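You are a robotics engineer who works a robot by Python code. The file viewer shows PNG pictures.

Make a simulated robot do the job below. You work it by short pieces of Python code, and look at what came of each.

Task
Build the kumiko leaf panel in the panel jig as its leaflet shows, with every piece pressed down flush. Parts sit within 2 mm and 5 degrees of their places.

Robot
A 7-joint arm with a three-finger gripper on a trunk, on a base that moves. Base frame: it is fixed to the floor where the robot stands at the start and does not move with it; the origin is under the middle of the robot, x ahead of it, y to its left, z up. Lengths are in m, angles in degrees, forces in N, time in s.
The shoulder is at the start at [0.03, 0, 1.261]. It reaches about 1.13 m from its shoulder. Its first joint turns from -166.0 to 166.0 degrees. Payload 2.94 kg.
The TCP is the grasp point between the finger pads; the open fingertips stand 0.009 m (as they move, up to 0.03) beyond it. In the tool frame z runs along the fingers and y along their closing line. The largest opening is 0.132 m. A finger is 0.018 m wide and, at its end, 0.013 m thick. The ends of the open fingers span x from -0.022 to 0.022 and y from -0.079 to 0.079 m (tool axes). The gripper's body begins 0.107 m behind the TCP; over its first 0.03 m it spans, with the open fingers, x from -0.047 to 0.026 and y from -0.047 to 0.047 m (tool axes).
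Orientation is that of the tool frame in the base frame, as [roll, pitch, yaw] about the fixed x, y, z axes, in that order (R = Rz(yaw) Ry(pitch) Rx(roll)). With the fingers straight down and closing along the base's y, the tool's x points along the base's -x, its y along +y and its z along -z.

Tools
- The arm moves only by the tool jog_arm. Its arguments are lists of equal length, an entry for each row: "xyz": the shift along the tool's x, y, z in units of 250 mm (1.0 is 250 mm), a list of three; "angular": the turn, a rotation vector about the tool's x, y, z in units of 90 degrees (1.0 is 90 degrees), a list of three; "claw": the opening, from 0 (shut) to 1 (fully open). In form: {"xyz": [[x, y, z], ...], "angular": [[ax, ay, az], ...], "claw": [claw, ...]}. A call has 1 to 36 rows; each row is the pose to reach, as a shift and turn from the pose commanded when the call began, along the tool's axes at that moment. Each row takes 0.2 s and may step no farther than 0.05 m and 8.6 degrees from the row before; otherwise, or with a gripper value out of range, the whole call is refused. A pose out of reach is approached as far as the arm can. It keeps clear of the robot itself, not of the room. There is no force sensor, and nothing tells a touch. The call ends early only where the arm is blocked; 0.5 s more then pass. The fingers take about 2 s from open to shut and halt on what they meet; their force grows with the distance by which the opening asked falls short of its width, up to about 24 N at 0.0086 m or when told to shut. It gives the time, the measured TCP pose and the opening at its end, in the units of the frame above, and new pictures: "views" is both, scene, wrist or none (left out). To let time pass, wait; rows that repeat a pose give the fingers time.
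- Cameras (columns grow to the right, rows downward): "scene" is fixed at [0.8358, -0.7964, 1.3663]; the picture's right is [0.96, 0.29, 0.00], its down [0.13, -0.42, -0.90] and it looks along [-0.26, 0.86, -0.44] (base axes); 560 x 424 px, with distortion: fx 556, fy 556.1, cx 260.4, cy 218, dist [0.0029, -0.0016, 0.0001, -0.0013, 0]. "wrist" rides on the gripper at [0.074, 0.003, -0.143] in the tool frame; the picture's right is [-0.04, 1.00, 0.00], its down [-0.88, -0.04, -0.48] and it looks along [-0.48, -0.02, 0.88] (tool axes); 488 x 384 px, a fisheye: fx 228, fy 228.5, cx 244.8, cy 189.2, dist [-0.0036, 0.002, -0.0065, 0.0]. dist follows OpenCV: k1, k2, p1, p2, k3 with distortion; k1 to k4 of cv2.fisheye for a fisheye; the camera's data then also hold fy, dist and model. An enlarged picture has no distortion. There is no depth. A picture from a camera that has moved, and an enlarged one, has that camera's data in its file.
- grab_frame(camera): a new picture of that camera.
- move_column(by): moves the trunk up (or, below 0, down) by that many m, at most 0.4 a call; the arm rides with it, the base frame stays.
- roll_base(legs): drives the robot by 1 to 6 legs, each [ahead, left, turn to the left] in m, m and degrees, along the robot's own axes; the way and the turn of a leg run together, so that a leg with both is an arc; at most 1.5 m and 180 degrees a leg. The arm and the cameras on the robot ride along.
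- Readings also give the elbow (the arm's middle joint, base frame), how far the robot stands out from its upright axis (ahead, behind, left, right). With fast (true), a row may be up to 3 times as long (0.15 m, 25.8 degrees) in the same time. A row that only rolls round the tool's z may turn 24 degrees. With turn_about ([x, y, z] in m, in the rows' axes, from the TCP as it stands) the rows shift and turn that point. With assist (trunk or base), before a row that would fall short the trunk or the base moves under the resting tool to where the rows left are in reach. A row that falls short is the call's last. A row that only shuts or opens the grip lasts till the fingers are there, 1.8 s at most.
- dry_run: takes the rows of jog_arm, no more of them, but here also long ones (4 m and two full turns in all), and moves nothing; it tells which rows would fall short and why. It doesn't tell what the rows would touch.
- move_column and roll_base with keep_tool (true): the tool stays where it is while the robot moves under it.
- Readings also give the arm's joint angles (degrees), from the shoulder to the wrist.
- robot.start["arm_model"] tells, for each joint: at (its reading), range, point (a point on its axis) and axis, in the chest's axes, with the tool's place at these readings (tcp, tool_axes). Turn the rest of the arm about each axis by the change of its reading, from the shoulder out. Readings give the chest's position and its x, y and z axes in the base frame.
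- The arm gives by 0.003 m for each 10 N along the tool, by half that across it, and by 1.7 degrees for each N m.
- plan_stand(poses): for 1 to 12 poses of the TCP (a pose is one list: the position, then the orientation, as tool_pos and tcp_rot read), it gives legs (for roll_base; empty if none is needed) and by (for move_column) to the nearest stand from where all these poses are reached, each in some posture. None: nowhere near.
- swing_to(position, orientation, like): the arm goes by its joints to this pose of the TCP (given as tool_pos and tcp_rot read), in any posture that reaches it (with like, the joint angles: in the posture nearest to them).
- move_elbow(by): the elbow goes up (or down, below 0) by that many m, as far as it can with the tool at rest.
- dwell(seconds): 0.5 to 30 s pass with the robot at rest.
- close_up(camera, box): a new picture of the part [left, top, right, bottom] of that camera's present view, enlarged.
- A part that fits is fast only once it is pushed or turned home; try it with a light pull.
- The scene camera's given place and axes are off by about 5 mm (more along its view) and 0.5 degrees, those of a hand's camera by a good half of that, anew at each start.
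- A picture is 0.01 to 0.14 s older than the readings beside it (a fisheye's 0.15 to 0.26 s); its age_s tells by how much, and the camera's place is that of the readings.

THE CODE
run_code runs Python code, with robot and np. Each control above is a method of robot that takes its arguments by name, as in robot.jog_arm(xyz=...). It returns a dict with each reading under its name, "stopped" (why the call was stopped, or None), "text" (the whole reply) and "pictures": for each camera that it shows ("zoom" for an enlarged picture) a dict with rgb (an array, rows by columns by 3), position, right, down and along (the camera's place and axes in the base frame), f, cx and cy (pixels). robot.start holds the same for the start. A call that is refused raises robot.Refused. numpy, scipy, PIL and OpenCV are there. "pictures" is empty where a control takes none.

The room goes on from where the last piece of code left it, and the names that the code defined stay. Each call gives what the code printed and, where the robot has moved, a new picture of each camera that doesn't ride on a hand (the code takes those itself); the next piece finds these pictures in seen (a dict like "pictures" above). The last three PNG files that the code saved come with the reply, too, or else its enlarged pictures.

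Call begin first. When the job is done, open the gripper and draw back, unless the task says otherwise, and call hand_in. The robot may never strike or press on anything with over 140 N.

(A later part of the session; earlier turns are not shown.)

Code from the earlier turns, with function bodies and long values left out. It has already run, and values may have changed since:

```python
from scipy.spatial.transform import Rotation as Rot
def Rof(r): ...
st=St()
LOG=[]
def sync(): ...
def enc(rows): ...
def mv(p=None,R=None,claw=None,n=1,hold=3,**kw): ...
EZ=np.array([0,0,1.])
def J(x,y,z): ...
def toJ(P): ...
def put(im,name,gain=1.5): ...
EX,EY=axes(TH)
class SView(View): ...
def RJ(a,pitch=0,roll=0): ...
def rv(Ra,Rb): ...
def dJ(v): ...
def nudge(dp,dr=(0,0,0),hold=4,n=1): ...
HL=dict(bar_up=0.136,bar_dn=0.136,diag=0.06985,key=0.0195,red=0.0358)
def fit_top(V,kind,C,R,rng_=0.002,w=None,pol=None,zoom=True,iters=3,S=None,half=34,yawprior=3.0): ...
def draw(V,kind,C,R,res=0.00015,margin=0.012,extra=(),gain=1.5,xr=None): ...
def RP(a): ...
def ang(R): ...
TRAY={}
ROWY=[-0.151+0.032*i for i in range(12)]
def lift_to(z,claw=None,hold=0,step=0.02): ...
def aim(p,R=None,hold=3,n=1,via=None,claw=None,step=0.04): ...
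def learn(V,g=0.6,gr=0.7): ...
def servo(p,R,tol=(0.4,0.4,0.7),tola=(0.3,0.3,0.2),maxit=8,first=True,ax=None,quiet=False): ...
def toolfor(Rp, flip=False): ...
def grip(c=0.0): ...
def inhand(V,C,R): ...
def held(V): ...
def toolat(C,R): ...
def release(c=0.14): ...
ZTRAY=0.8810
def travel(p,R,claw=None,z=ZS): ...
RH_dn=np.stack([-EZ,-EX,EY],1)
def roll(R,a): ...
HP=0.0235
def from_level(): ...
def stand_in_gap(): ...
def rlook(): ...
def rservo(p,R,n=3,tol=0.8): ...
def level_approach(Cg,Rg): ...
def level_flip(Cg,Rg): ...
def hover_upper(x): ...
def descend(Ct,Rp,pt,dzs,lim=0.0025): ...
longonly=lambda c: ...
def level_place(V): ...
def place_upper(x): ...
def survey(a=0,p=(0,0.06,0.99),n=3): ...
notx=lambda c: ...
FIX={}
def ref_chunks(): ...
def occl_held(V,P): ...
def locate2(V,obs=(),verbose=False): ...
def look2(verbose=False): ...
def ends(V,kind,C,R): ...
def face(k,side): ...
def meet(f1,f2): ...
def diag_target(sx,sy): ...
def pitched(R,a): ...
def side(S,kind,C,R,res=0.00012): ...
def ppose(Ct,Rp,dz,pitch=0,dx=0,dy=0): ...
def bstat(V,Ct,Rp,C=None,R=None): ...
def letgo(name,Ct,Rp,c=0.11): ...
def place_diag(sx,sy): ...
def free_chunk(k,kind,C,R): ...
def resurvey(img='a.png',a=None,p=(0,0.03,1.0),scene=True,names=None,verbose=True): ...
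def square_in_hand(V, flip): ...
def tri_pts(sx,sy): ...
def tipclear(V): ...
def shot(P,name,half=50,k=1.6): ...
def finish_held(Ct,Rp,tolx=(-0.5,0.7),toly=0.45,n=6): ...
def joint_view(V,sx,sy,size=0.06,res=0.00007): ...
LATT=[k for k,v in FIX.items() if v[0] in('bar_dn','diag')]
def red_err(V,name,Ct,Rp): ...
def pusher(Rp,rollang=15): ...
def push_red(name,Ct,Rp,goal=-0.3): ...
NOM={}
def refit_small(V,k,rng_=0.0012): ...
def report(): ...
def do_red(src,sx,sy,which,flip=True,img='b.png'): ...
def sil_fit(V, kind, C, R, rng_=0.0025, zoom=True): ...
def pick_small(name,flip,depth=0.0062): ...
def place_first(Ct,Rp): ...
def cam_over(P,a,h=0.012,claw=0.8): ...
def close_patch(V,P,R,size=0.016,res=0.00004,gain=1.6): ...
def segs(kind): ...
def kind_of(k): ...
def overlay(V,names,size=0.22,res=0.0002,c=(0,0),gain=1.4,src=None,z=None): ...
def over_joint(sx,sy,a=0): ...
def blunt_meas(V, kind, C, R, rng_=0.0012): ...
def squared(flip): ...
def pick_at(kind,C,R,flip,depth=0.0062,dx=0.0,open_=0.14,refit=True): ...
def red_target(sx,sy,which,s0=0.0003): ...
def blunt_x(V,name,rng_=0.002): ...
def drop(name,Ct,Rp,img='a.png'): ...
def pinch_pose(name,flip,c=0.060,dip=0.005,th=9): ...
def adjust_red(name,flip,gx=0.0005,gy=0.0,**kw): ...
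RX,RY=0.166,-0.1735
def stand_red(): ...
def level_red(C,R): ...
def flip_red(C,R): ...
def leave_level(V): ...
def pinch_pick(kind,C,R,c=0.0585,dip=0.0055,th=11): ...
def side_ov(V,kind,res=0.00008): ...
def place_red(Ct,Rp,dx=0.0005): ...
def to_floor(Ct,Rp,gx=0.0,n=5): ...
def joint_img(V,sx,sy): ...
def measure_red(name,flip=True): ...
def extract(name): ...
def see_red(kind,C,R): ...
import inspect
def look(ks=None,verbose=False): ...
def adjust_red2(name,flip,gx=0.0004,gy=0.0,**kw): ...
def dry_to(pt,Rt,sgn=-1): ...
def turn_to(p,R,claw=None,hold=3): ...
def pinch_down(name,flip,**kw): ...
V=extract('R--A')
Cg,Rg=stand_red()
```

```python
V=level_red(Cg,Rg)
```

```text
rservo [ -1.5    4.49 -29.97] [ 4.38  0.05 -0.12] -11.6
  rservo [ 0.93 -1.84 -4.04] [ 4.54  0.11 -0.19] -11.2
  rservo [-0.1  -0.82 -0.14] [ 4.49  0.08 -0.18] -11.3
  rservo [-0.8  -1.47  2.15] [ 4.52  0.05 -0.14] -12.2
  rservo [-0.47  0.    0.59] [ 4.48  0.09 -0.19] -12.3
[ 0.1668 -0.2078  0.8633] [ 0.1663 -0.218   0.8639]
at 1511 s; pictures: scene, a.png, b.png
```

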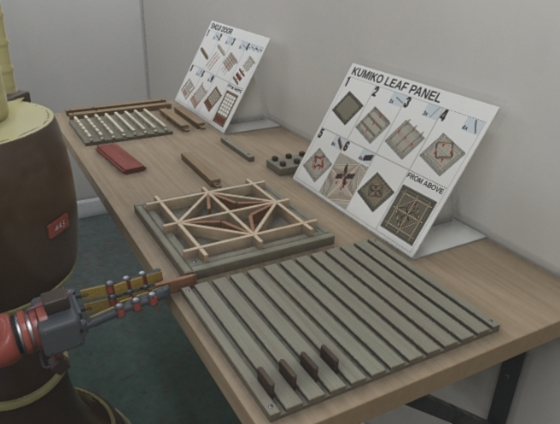

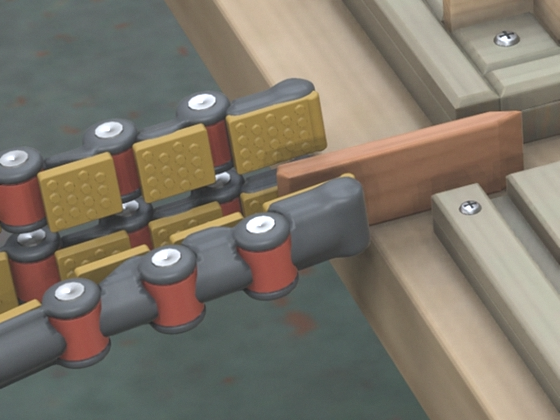

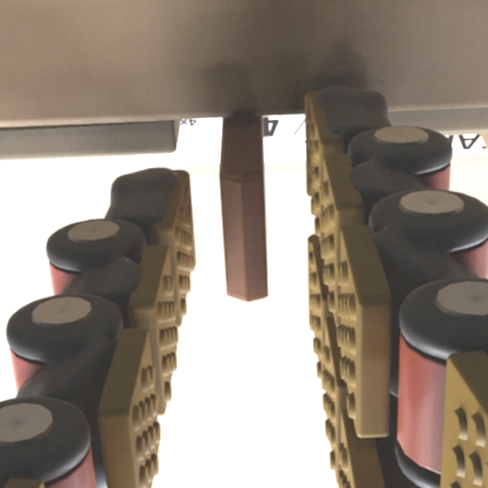

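```python
print(st.last['text'])
print(st.off, Rot.from_matrix(st.roff).as_rotvec(degrees=True))
```

```text
time: 1510.5
tool_pos: [0.4561, -0.1356, 0.8635]
tcp_rot: [1.1, 85.5, 45.4]
gripper_width: 0.0206
joint angles: [54.0, 77.7, 12.2, 102.3, -99.1, -92.7, -12.3]
elbow: [0.2892, -0.3579, 1.2574]
joints allow a turn about the tool's z of: [180.0, -160.0]
trunk travel left (down, up): [-0.314, 0.226]
robot x, y, heading: [-0.0012, -0.0001, -0.0]
stands out: [0.494, 0.292, 0.27, 0.445]
chest position: [0.0047, -0.0037, 1.2502]
chest axes: [[1.0, 0.0, -0.0036], [0.0, 1.0, 0.0027], [0.0036, -0.0027, 1.0]]
[0.014  0.0149 0.0223] [0. 0. 0.]
at 1511 s; pictures: none, as the robot has not moved
```

```python
for l in LOG[-22:]:
    print(np.round(toJ(l[0]),4), np.round(dJ(l[0]-l[3])*1000,1), np.round(dJ(rv(l[4],l[1])),2), l[5])
print(np.round(RH_dn,3))
```

```text
[-0.029  -0.0365  0.965 ] [-0.9  1.5 -1.9] [-0.36  0.01 -0.09] 0.0073
[ 0.1643 -0.199   0.965 ] [-0.6  3.6 -2.1] [-0.49 -0.19 -0.02] 0.0073
[ 0.1643 -0.199   0.9081] [-3.5  2.8 -3.7] [-0.19 -0.09 -0.  ] 0.0073
[ 0.1632 -0.199   0.9073] [-0.3  0.4 -3.9] [-0.19 -0.09 -0.  ] 0.0073
[ 0.1642 -0.1998  0.9068] [-1.3  2.9 -3.8] [-0.19 -0.09 -0.  ] 0.0073
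[ 0.1644 -0.1999  0.8939] [-1.4  0.4 -2.9] [-0.19 -0.19 -0.02] 0.0073
[ 0.1644 -0.2007  0.8915] [-1.5  0.9 -3.4] [-0.09 -0.09 -0.  ] 0.0073
[ 0.1644 -0.2007  0.8915] [-2.   0.8 -3.4] [-0.19 -0.09 -0.  ] 0.0119
[ 0.1644 -0.2007  0.8915] [-2.   0.8 -3.4] [-0.19  0.01  0.02] 0.0119
[ 0.1644 -0.2007  0.9113] [-0.9  0.6 -3. ] [-0.19 -0.09 -0.  ] 0.0119
[ 0.1644 -0.2007  0.95  ] [-2.1  1.7 -1.4] [-0.19 -0.09 -0.  ] 0.0119
[ 0.1645 -0.1343  0.95  ] [-2.1 25.6 -1.2] [ 4.04 -0.06 -0.02] 0.0519
[ 0.1645 -0.1343  0.9461] [-2. 27. -3.] [ 4.04 -0.06 -0.02] 0.0525
[ 0.1645 -0.1343  0.98  ] [-1.7 28.  18.2] [ 4.14 -0.26 -0.03] 0.0525
[ 0.166 -0.28   1.   ] [-3.7 29.5 30.8] [ 4.4   0.2  -0.01] 0.0206
[ 0.166 -0.28   0.98 ] [-1.3 28.4 29.7] [ 4.6   0.2  -0.12] 0.0206
[ 0.166 -0.28   0.9  ] [-0.6 22.  31.2] [ 4.7   0.01 -0.12] 0.0206
[ 0.1644 -0.2271  0.8606] [-1.2 16.1 27.1] [ 4.4   0.07 -0.12] 0.0206
[ 0.1656 -0.2307  0.8845] [-2.1 19.2 25.7] [ 4.6   0.06 -0.22] 0.0199
[ 0.1649 -0.2292  0.8878] [-1.5 19.7 26.3] [ 4.5   0.08 -0.22] 0.0206
[ 0.165  -0.1988  0.8879] [-1.5 20.2 24.2] [ 4.5   0.09 -0.22] 0.0206
[ 0.1656 -0.1976  0.8862] [-0.4 21.  22.7] [ 4.5   0.08 -0.22] 0.0206
[[-0.    -0.701  0.713]
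 [-0.     0.713  0.701]
 [-1.    -0.     0.   ]]
at 1511 s; pictures: none, as the robot has not moved
```

```python
def run(rows,**kw):
    i=0
    while i<len(rows):
        n=0
        while i+n<len(rows) and n<36 and Rot.from_matrix(st.R.T@rows[i+n][1]).magnitude()<np.radians(170): n+=1
        ch=rows[i:i+n]; i+=n
        r=robot.jog_arm(**enc(ch),**kw); st.last=r
        st.p,st.R,st.claw=ch[-1]
        LOG.append((st.p.copy(),st.R.copy(),st.claw,np.array(r['tool_pos']),Rof(r),r['gripper_width']))
        if r['stopped']:
            print('STOPPED:',r['stopped']); print(r['text']); sync(); raise RuntimeError('stopped')
        dp=np.linalg.norm(st.p-np.array(r['tool_pos'])); da=np.linalg.norm(rv(Rof(r),st.R))
        if 'short' in r['text'] or dp>0.016 or da>2.5:
            print('SHORT?',dp,da); print(r['text']); sync(); raise RuntimeError('short')
    return r
sync(); st.off=np.zeros(3); st.roff=np.eye(3)
mv(st.p-EY*0.045,n=5,hold=1); mv(J(RX,-0.28,0.95),RH_dn,hold=1); mv(J(RX,-0.27,1.10),hold=2)
print(st.last['joint angles'],st.last['elbow'])
```

```text
[60.8, 42.9, 10.2, 125.5, -105.6, -90.3, 1.0] [0.2012, -0.3108, 1.514]
at 1515 s; pictures: scene
```

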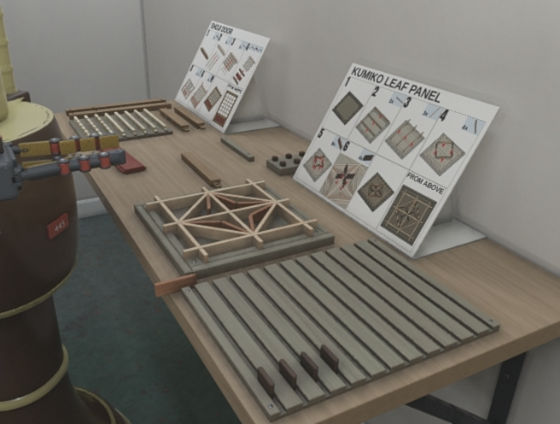

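```python
p=J(RX,-0.27,1.10); e=Rot.from_matrix(RJ(0)).as_euler('xyz',degrees=True)
r=robot.swing_to(position=p.tolist(),orientation=e.tolist(),like=[24,5,23,113,0,40,-68]); st.last=r; print(r['text']); sync()
```

```text
time: 1519.8
tool_pos: [0.4188, -0.1717, 1.0999]
tcp_rot: [-180.0, 0.1, -135.6]
gripper_width: 0.0202
joint angles: [24.0, 7.3, 10.6, 124.6, 0.2, 37.3, -68.6]
elbow: [0.1564, -0.0537, 1.6731]
trunk travel left (down, up): [-0.314, 0.226]
robot x, y, heading: [-0.0012, -0.0001, -0.0]
stands out: [0.484, 0.292, 0.273, 0.27]
chest position: [0.0034, -0.0002, 1.2487]
chest axes: [[1.0, 0.0, -0.0033], [0.0, 1.0, 0.0003], [0.0033, -0.0003, 1.0]]
at 1520 s; pictures: scene
```

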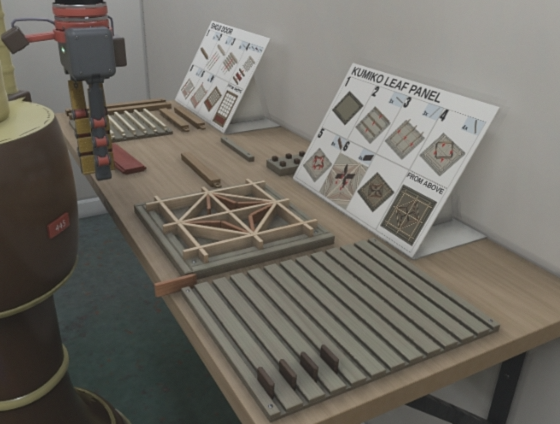

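```python
st.off=np.array([0.001,0.002,-0.002]); st.roff=np.eye(3)
mv(J(RX,-0.16,0.99),RJ(0),0.4,hold=1)
Cg,Rg=see_red('red',Cg,Rg); print(st.last['joint angles'])
V=level_red(Cg,Rg); print(st.last['joint angles'])
```

```text
standing red [ 166.7  -172.25  875.1 ] yaw 89.86 pitch 0.00 15 19 2
[8.9, 26.5, 17.9, 112.5, 0.2, 22.7, -53.5]
  rservo [0.51 2.4  3.04] [-0.27  0.01  0.06] -173.9
  rservo [ 0.7  -0.91  0.4 ] [-0.35  0.06  0.09] -173.9
  rservo [-0.38  0.09 -0.5 ] [-0.26  0.05  0.01] -173.9
  rservo [ 1.47 -1.82 -0.26] [-0.3   0.05  0.16] -173.9
  rservo [-1.17 -0.08  0.14] [-0.32  0.05  0.12] -173.9
  rservo [ 0.72  0.13 -0.71] [-0.3 -0.   0.1] -173.8
[ 0.1666 -0.2081  0.8633] [ 0.1673 -0.2179  0.8626]
[54.0, 39.2, 82.3, 52.1, 81.5, 90.7, -173.8]
at 1536 s; pictures: scene, c.png, a.png, b.png
```

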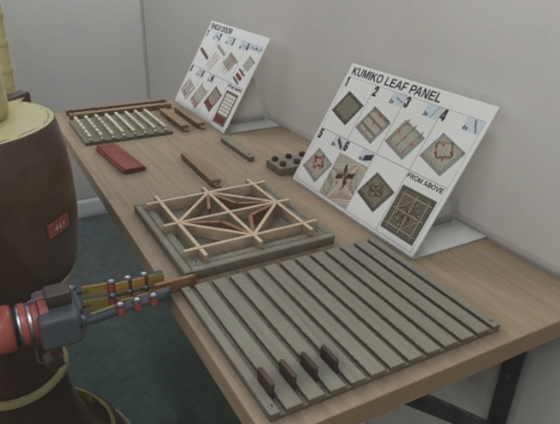

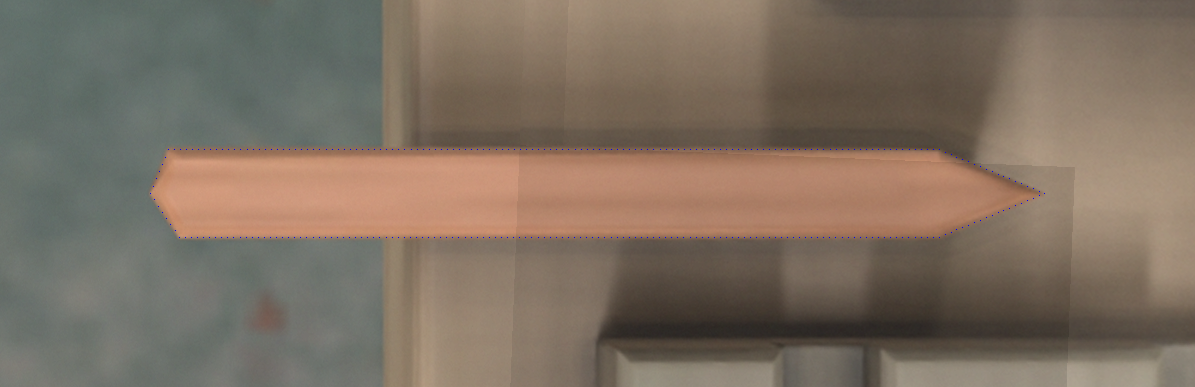

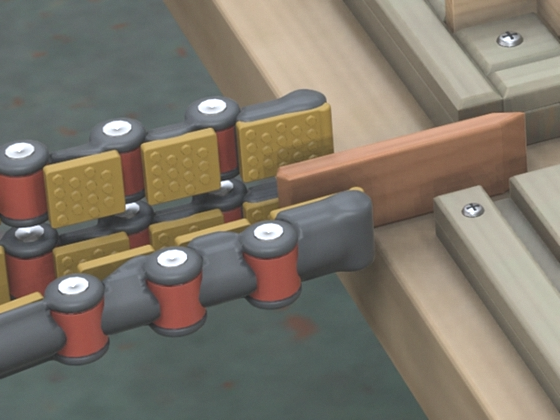

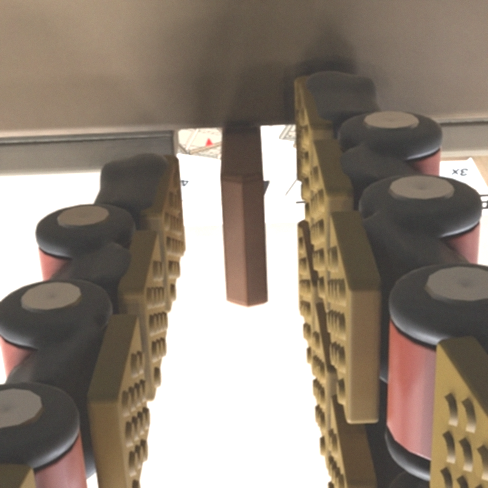

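```python
V=flip_red(Cg,Rg)
```

```text
width 0.0068
tool-held err [-1.33  0.29  4.45] tilt/yaw [ 0.05  0.25 -0.03] load [ 0.6 -0.1  0.1] scr 0
tool-held err [ 0.86 -0.98  0.21] tilt/yaw [ 0.05  0.24 -0.12] load [-0.8  0.9 -0.2] scr 0
at 1547 s; pictures: scene, a.png
```

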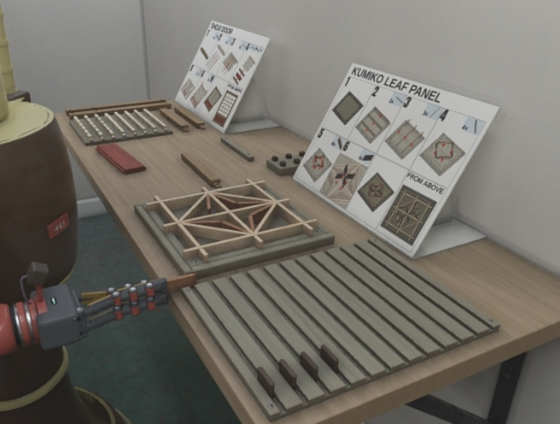

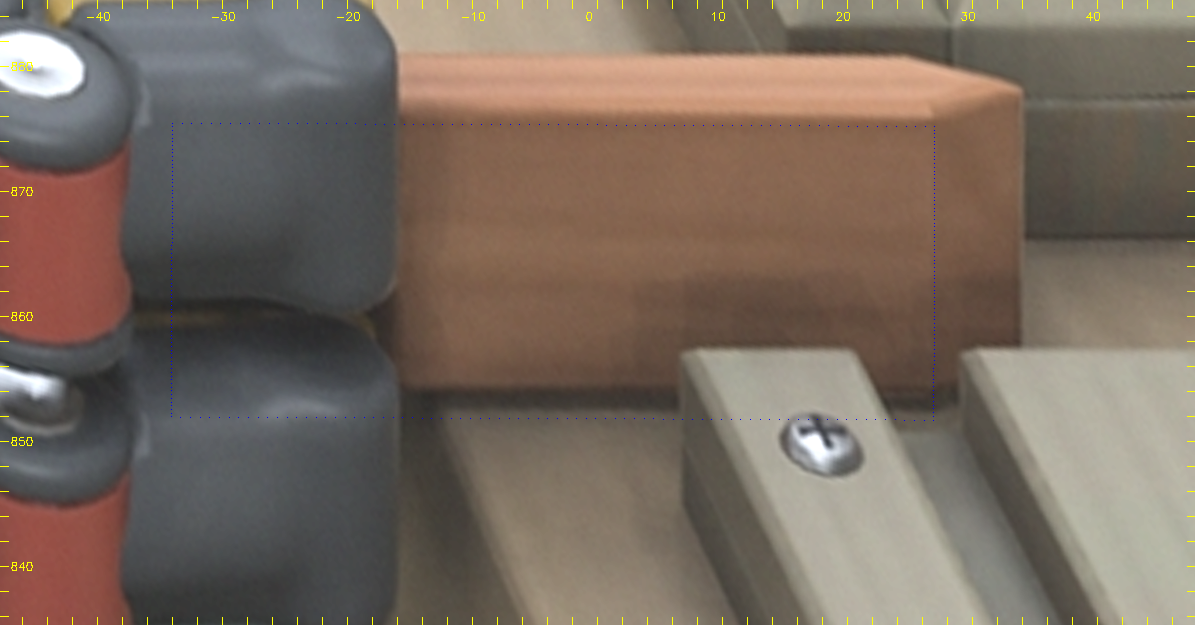

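```python
nudge(-EZ*0.0011,n=1,hold=2); V=rlook()
Cg,Rg=leave_level(V); print(st.last['joint angles'])
```

```text
standing redf [ 166.47 -173.21  875.1 ] yaw 89.86 pitch 0.00 17 19 2
[8.8, 24.2, 23.2, 109.2, -0.3, 23.1, -53.2]
at 1564 s; pictures: scene, c.png
```

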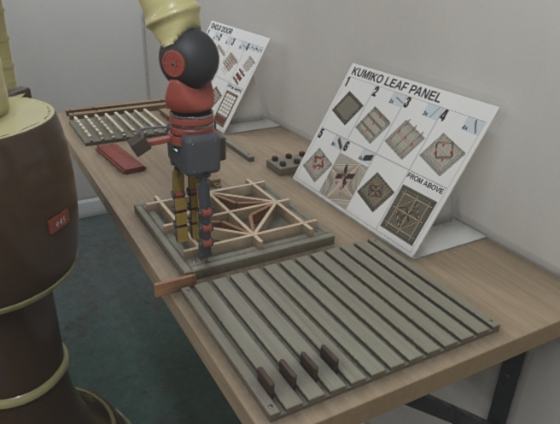

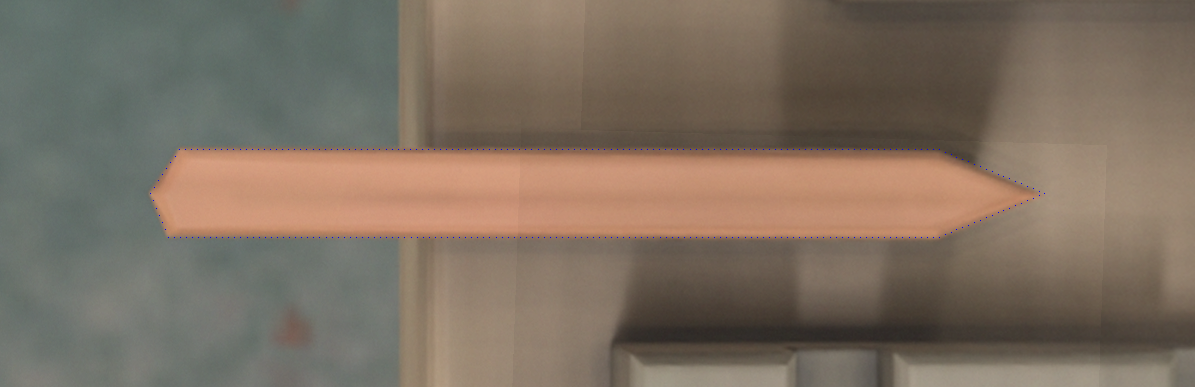

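```python
V=measure_red('R--B',True); put(joint_img(V,-1,-1),'a.png',1); print(V.ok, st.last['joint angles'])
```

```text
R--B blunt end off nominal [-0.81 -1.  ] yaw 1.32 [ 0.13 -0.  ] [5.3 6.1]
95/106 [-27.1, 21.9, 28.3, 113.3, 0.4, 16.4, -86.2]
at 1569 s; pictures: scene, a.png
```

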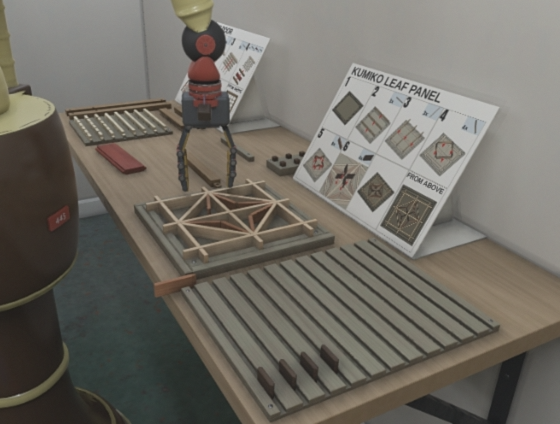

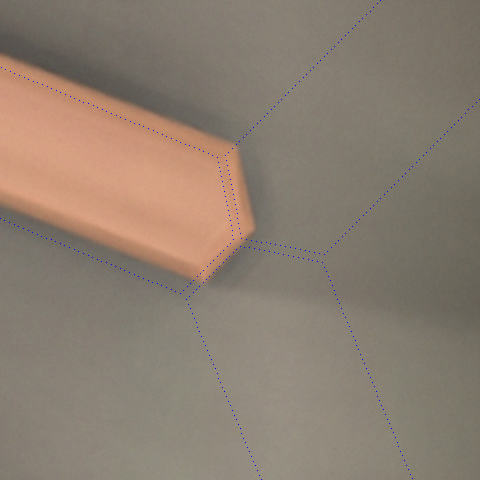

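```python
V=adjust_red2('R--B',True,gx=0.0004,th=11,c=0.0585,dip=0.0055); put(joint_img(V,-1,-1),'a.png',1); print(V.ok, st.last['joint angles'])
```

```text
pinch pose error [ 0.71 -0.34 -0.12] 94/107
  pinch pose error [-0.12  0.14  0.2 ] 94/107
  w 0.0072
  blunt end vs goal [-1.21 -0.95 -0.  ] 1.13 98/110
  blunt end vs goal [-0.16  0.36  0.64] 0.34 93/107
  blunt end vs goal [-0.69  0.04 -0.26] 0.35 93/107
  blunt end vs goal [-0.37 -0.24 -0.25] 0.36 93/108
   R--B blunt end off nominal [-0.24 -0.06] yaw 0.38 [0.04 0.  ] [5.5 6.8]
77/89 [-24.1, 18.9, 33.7, 109.7, 33.4, 20.5, -119.9]
at 1590 s; pictures: scene, b.png, a.png
```

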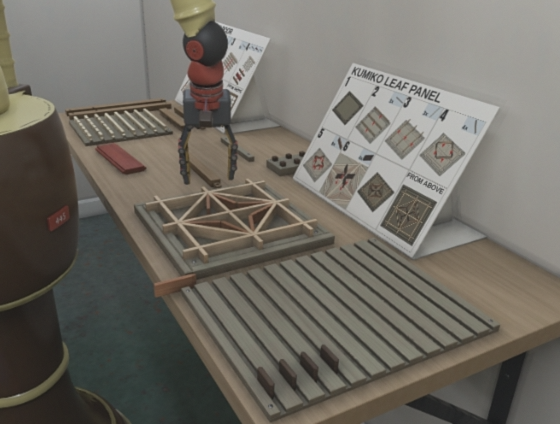

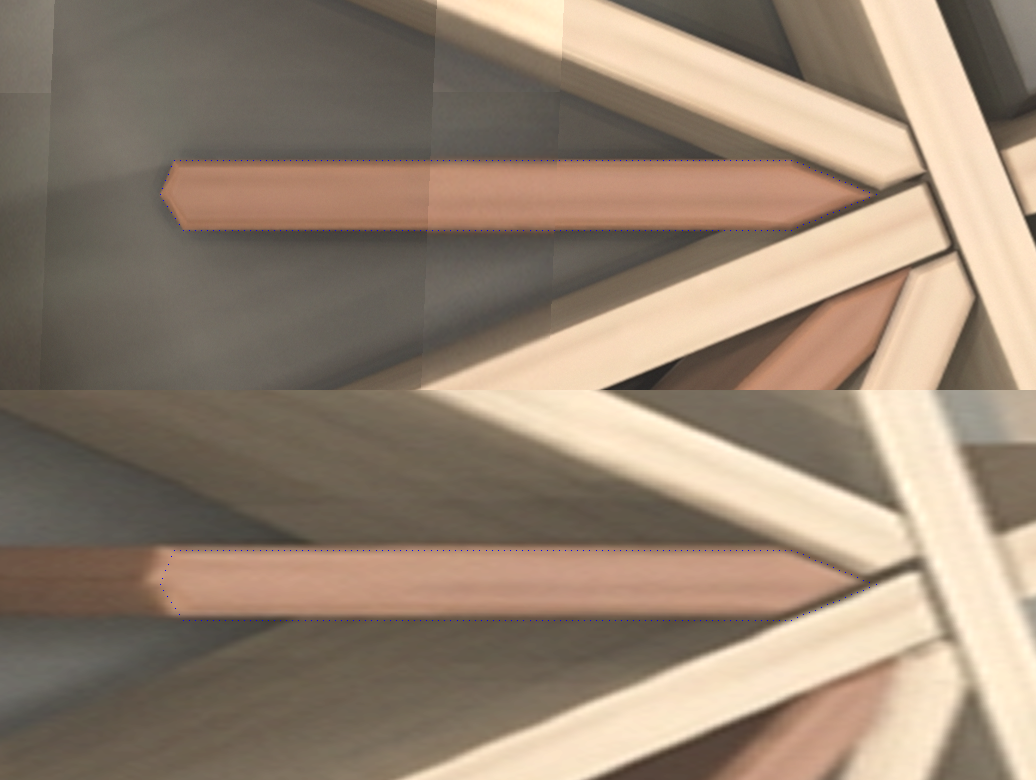

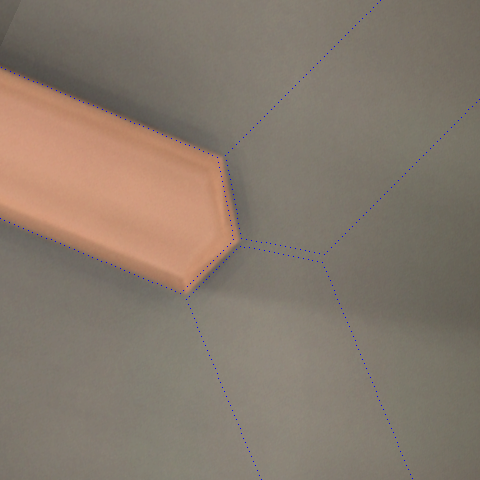

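```python
Cg,Rg=see_red('redf',Cg,Rg)
V=pinch_pick('redf',Cg,Rg); print(st.last['joint angles'])
Ct,Rp=red_target(-1,-1,'A')
```

```text
standing redf [ 166.58 -173.16  875.1 ] yaw 89.70 pitch 0.00 16 19 2
 pinch error [-0.35 -0.46  0.18]
   blunt shift -0.14 faces [ 0.22 -0.22] [4.2 6.9] foot
 in hand [-22.49  -0.07  26.04] w 0.0068 1
[22.2, 15.7, 40.5, 107.1, 40.8, 15.7, -105.8]
room beyond nominal 0.22 shift 0.22
at 1603 s; pictures: scene, c.png, b.png
```

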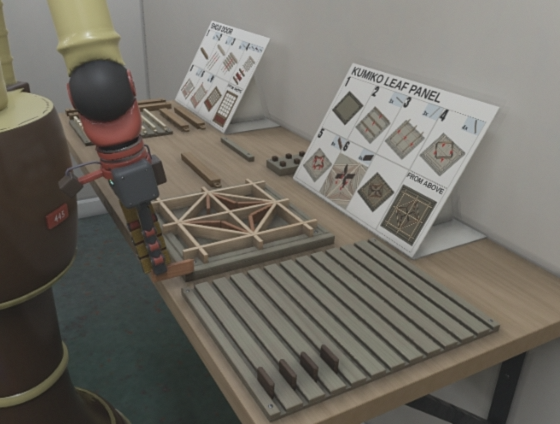

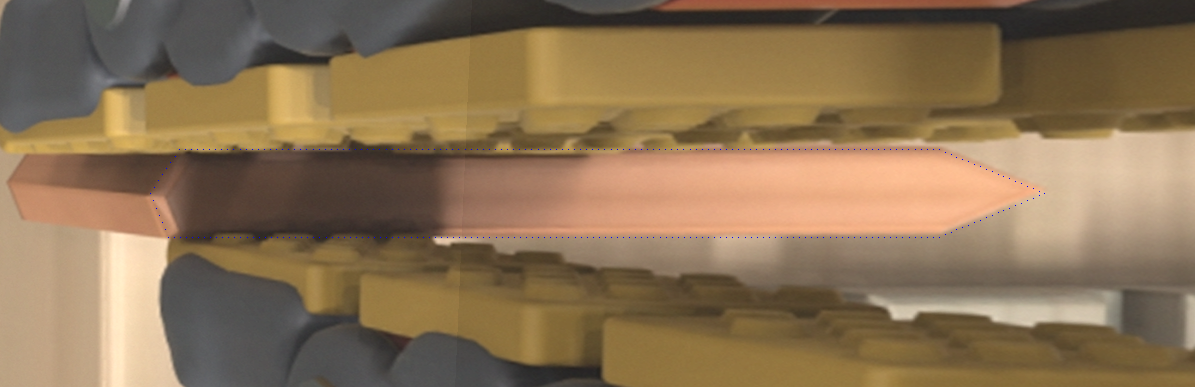

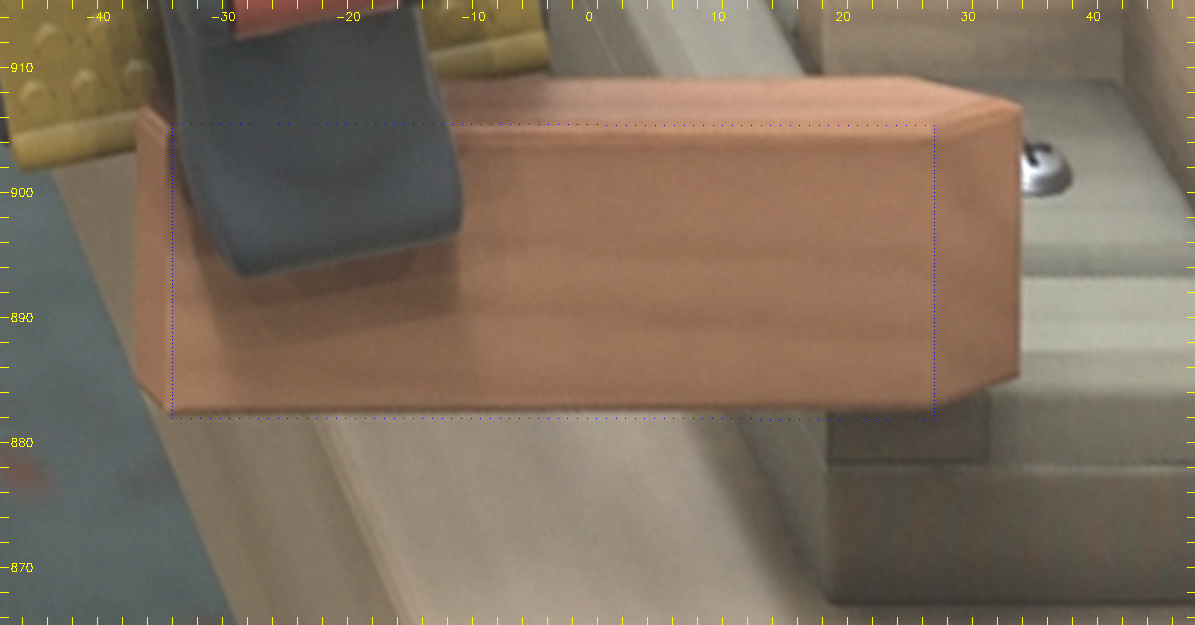

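```python
p,Rt=toolat(*ppose(Ct,Rp,HP+0.0060,-3.5,-0.002))
lift_to(0.975); mv(None,st.roff@RJ(0),hold=0)
travel(p,RJ(-190),z=0.975); print(st.last['joint angles'])
aim(np.array([p[0],p[1],0.965]),Rt,hold=1); print(st.last['joint angles'])
V=place_red(Ct,Rp)
```

```text
[-16.7, 17.0, 27.2, 116.3, 0.6, 19.3, 161.3]
[-20.2, 20.4, 26.6, 112.7, -13.2, 25.8, 145.1]
  feet -x [-1.87 -0.21  1.84] +x [-2.   -0.04 -2.4 ] load [ 0.   0.3 -0.4] 106/118
  feet -x [ 0.78 -0.04  1.54] +x [ 0.65 -0.12 -2.72] load [-0.1  0.1 -0.1] 104/116
  feet -x [ 0.11  0.02 -4.46] +x [ 0.11  0.11 -4.37] load [ 0.4 -0.1 -0.1] 99/114
at 1622 s; pictures: scene, a.png
```

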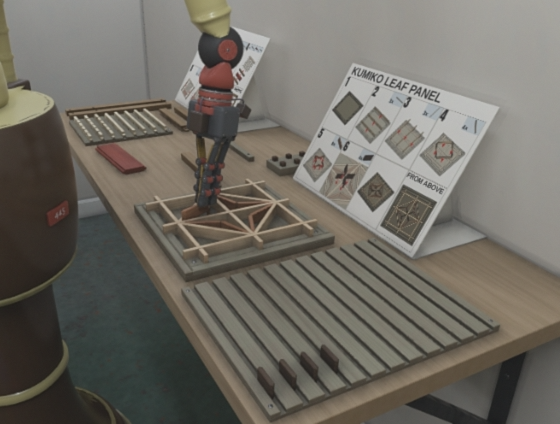

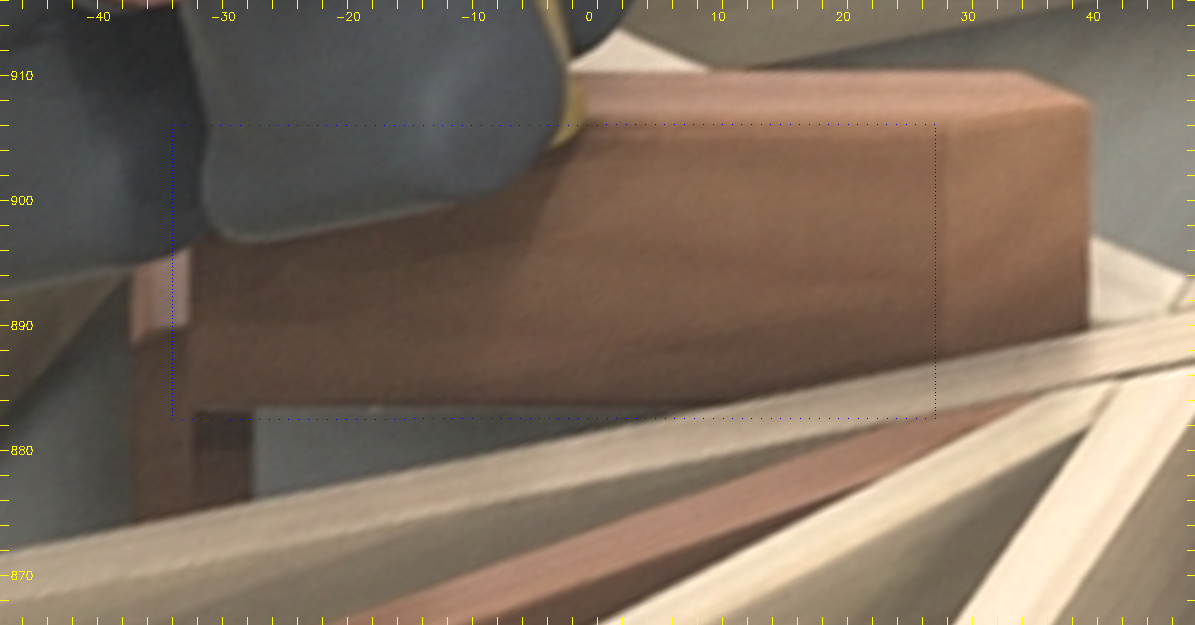

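```python
V=to_floor(Ct,Rp)
V=drop('R--A',Ct,Rp,'b.png'); print(blunt_x(V,'R--B'),V.ok); put(joint_img(V,-1,-1),'a.png',1)
```

```text
feet -x [ -0.59   0.18 -14.71] +x [ -0.59   0.24 -14.63] load [ 0.4 -0.3  0.2] 98/111
  feet -x [ -0.93  -0.31 -21.84] +x [ -0.93  -0.2  -21.78] load [ 1.   0.2 -1.5] 98/109
  feet -x [  0.22  -0.37 -23.19] +x [  0.22  -0.26 -23.12] load [ 0.4  0.4 -0.9] 91/102
   R--A blunt end off nominal [ 0.95 -0.3 ] yaw -0.06 [0.   0.08] [11.6 11.4]
   R--B blunt end off nominal [ 0.19 -0.45] yaw 0.36 [ 0.22 -0.01] [ 8.4 11.1]
[ 0.1913 -0.4515  0.    ] 70/85
at 1630 s; pictures: scene, b.png, a.png
```

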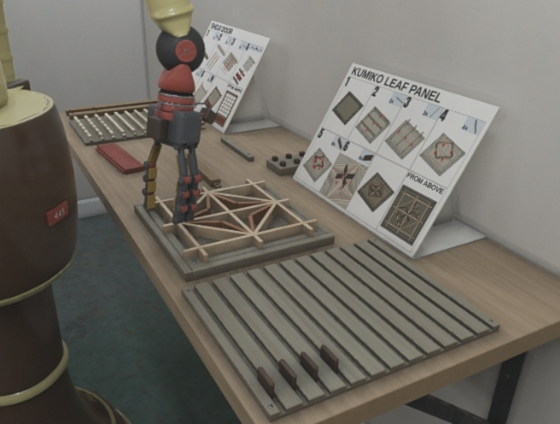

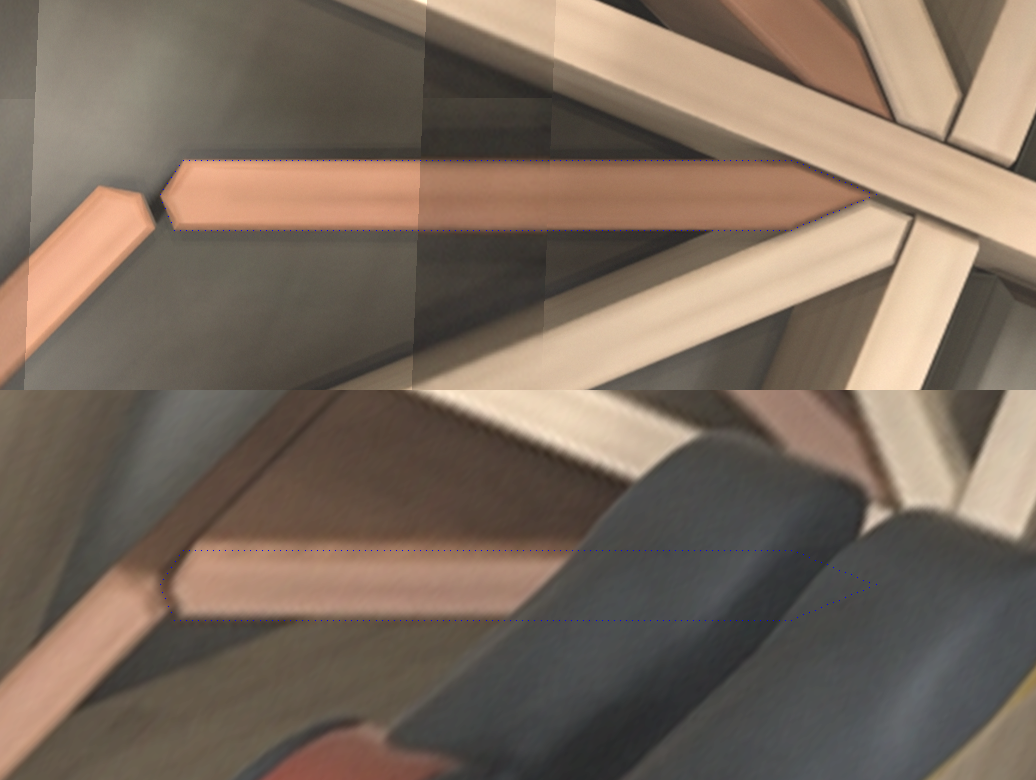

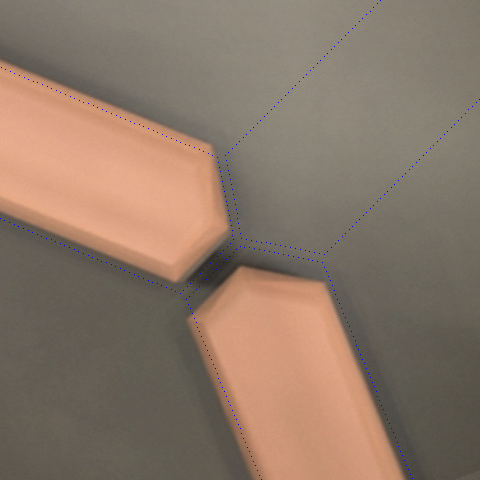

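```python
lift_to(0.975); mv(None,st.roff@RJ(-190),hold=0)
V=resurvey('c.png',scene=True,verbose=True); report(); print(st.last['joint angles'])
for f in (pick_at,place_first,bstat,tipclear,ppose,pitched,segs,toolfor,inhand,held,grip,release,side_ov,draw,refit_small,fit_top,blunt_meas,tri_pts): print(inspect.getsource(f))
print(HL, {k:(np.round(toJ(v[0]),5),round(ang(v[1]),2)) for k,v in NOM.items() if k[0]=='K'})
print({k:(v[0] if isinstance(v[0],str) else '', np.round(toJ(v[-2]),4)) for k,v in TRAY.items()})
```

```text
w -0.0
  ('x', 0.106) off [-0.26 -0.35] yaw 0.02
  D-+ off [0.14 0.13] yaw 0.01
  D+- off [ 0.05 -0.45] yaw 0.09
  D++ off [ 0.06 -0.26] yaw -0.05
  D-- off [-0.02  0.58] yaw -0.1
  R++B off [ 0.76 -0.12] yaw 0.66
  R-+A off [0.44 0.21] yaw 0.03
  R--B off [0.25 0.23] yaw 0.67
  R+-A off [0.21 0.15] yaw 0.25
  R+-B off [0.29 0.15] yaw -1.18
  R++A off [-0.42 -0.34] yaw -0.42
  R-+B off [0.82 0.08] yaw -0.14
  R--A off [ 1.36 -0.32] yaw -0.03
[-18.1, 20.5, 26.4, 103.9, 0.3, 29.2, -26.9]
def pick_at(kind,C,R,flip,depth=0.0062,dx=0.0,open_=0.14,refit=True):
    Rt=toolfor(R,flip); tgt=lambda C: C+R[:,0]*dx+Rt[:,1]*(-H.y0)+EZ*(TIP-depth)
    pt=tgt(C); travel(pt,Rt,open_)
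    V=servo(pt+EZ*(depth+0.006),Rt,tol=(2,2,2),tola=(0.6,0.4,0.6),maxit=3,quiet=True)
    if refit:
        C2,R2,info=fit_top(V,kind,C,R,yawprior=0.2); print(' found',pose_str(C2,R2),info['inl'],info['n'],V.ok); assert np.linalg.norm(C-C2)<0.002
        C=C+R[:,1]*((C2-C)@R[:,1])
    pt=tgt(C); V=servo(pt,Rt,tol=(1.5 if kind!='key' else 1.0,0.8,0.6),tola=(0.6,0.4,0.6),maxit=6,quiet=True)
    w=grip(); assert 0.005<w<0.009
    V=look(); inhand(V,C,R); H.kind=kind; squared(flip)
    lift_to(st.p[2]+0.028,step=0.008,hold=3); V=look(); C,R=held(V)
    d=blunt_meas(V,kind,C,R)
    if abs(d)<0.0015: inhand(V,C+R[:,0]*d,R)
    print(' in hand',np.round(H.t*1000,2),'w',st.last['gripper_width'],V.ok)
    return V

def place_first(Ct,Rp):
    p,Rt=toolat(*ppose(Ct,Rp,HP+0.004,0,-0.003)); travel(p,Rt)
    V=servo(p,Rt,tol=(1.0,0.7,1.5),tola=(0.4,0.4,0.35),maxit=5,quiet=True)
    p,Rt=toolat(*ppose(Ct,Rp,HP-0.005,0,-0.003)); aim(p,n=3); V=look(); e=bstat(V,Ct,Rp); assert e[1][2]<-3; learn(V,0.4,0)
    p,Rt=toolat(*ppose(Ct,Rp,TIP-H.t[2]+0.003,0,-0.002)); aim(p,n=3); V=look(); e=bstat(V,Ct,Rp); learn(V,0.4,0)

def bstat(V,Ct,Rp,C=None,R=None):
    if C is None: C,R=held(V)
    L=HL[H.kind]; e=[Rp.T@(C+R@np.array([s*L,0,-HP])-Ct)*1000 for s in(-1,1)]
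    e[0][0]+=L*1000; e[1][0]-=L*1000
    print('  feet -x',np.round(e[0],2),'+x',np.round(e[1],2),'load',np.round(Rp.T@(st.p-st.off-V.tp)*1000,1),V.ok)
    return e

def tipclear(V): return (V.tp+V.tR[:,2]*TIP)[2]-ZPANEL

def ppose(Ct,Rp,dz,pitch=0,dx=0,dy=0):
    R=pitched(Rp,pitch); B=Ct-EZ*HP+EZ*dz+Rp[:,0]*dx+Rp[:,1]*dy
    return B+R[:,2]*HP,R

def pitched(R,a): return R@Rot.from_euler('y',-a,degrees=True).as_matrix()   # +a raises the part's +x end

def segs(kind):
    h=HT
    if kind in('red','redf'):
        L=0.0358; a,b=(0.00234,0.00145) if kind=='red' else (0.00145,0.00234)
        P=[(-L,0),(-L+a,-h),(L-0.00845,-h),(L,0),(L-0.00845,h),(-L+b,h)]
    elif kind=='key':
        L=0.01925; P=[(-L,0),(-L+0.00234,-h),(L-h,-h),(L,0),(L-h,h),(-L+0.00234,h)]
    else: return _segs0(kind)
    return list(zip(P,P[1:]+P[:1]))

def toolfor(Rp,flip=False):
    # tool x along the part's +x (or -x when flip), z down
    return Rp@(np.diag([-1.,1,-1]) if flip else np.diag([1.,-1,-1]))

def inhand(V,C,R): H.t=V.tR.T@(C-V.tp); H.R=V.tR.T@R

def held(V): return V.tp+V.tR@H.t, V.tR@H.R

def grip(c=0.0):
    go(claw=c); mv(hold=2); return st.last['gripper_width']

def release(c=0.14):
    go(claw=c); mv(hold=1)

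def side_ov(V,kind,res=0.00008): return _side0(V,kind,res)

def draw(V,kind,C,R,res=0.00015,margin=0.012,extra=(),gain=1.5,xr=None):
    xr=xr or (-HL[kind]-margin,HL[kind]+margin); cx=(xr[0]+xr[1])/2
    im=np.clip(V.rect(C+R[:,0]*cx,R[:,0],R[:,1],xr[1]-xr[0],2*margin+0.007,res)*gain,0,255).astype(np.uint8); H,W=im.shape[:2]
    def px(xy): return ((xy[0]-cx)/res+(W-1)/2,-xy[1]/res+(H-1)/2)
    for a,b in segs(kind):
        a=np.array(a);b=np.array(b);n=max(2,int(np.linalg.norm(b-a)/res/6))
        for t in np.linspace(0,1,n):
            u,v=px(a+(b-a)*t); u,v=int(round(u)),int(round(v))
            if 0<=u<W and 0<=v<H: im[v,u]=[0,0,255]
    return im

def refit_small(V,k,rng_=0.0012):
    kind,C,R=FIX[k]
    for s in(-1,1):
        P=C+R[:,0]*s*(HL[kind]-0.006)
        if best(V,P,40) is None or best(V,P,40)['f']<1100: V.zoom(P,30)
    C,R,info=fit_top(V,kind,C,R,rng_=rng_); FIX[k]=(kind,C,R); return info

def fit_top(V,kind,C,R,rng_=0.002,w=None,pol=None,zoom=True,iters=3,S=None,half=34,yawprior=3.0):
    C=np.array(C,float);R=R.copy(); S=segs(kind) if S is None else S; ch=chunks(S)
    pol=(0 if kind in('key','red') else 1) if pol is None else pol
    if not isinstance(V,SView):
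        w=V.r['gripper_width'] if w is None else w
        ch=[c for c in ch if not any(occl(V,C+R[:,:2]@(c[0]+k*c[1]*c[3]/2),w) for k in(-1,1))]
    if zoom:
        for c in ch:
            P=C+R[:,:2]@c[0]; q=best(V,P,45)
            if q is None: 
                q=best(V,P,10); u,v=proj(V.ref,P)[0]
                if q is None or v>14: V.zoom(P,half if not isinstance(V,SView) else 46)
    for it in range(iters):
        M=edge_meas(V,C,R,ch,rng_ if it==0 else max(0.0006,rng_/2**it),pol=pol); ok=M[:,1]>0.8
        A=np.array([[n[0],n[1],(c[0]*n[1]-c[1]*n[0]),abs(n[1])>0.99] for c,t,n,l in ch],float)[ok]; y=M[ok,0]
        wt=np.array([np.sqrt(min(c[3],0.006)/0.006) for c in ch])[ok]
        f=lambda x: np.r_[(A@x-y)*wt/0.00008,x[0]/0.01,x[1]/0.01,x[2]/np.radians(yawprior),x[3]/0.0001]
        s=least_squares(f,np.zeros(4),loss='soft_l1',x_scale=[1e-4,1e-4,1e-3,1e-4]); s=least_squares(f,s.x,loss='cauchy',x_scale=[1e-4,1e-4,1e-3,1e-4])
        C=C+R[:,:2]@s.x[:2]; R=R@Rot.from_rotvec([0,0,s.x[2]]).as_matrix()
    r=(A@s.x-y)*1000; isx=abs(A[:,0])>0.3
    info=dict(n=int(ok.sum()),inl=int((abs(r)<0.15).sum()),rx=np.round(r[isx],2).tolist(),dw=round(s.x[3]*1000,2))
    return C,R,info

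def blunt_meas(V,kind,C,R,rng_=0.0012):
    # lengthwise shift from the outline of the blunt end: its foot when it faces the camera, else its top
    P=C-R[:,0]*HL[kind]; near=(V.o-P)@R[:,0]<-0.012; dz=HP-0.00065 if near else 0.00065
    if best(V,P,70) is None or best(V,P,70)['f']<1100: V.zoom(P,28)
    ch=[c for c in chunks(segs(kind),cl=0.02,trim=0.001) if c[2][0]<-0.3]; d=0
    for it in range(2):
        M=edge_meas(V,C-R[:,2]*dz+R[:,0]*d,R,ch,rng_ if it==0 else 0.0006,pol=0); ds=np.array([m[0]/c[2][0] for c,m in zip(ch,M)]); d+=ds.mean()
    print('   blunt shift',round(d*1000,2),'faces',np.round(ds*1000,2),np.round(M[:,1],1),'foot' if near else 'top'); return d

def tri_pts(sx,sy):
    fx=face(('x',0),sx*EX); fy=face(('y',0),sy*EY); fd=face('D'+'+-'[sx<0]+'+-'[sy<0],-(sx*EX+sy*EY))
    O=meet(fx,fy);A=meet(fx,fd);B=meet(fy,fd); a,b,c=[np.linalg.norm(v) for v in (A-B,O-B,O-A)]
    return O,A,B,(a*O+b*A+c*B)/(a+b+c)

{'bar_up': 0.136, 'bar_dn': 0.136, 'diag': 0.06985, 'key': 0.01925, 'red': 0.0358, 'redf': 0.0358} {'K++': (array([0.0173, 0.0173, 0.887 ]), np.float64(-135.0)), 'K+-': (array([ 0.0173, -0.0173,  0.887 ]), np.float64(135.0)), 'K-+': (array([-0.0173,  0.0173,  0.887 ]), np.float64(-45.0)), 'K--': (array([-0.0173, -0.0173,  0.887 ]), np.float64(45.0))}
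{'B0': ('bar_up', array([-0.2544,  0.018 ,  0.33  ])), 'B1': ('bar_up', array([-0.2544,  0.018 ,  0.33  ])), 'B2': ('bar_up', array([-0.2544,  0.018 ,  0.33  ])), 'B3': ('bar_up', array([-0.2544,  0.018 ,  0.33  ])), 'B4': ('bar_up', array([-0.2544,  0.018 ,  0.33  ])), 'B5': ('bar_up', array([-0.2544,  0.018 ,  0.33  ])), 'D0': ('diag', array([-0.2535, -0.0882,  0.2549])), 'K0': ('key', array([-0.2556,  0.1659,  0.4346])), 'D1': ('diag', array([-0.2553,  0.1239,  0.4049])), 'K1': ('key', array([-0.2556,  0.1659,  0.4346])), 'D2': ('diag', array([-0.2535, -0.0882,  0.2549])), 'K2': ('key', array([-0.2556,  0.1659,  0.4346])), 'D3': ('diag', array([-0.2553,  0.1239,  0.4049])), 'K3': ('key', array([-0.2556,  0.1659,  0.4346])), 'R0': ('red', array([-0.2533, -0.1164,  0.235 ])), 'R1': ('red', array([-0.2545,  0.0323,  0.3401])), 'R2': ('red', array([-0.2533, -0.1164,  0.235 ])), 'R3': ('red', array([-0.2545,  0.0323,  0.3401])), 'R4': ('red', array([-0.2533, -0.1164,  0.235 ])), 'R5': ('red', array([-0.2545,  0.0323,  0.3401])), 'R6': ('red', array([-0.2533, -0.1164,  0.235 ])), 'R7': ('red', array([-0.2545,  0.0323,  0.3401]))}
at 1641 s; pictures: scene, c.png
```

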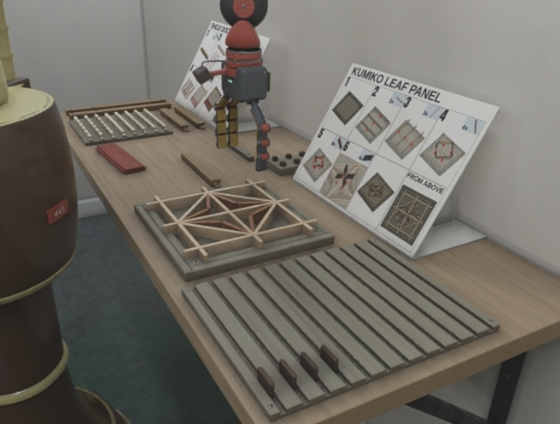

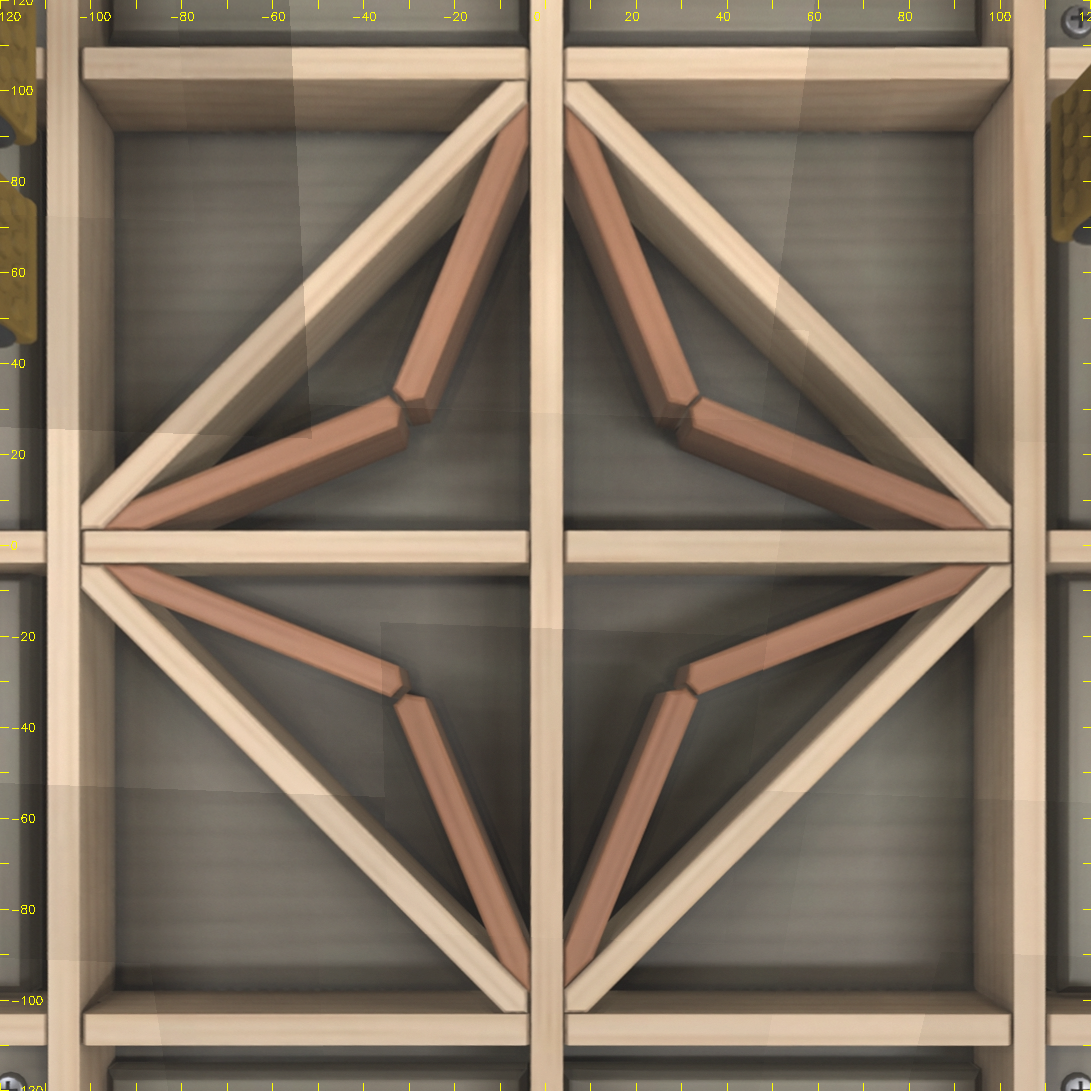

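```python
for k,(kind,C,R) in FIX.items():
    C0,R0=NOM[k]; print(' ',k,'off',np.round((R0.T@(C-C0))[:2]*1000,2),'yaw',round((ang(R)-ang(R0)+90)%180-90,2))
print({k:(v[0], np.round(toJ(v[1]),4)) for k,v in TRAY.items() if k[0]=='K'}, TRAY['K0'])
print(ROWY)
S=SView(); q=S.zoom(J(0.4347,-0.103,ZTRAY-0.01),46); put(q['rgb'],'a.png',2)
```

```text
('y', -0.106) off [ 0.41 -0.41] yaw -0.0
  ('y', 0) off [-0.07 -0.2 ] yaw 0.02
  ('y', 0.106) off [ 0.31 -0.  ] yaw -0.07
  ('x', -0.106) off [-0.11  0.03] yaw 0.07
  ('x', 0) off [-0.19 -0.28] yaw -0.0
  ('x', 0.106) off [-0.26 -0.35] yaw 0.02
  D-+ off [0.14 0.13] yaw 0.01
  D+- off [ 0.05 -0.45] yaw 0.09
  D++ off [ 0.06 -0.26] yaw -0.05
  D-- off [-0.02  0.58] yaw -0.1
  R++B off [ 0.76 -0.12] yaw 0.66
  R-+A off [0.44 0.21] yaw 0.03
  R--B off [0.25 0.23] yaw 0.67
  R+-A off [0.21 0.15] yaw 0.25
  R+-B off [0.29 0.15] yaw -1.18
  R++A off [-0.42 -0.34] yaw -0.42
  R-+B off [0.82 0.08] yaw -0.14
  R--A off [ 1.36 -0.32] yaw -0.03
{'K0': ('key', array([-0.2556,  0.1659,  0.4346])), 'K1': ('key', array([-0.2556,  0.1659,  0.4346])), 'K2': ('key', array([-0.2556,  0.1659,  0.4346])), 'K3': ('key', array([-0.2556,  0.1659,  0.4346]))} ('key', 0.4346, -0.151)
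[-0.151, -0.119, -0.087, -0.05499999999999999, -0.022999999999999993, 0.009000000000000008, 0.04100000000000001, 0.07300000000000001, 0.10500000000000001, 0.13700000000000004, 0.169, 0.20099999999999998]
at 1641 s; pictures: a.png
```

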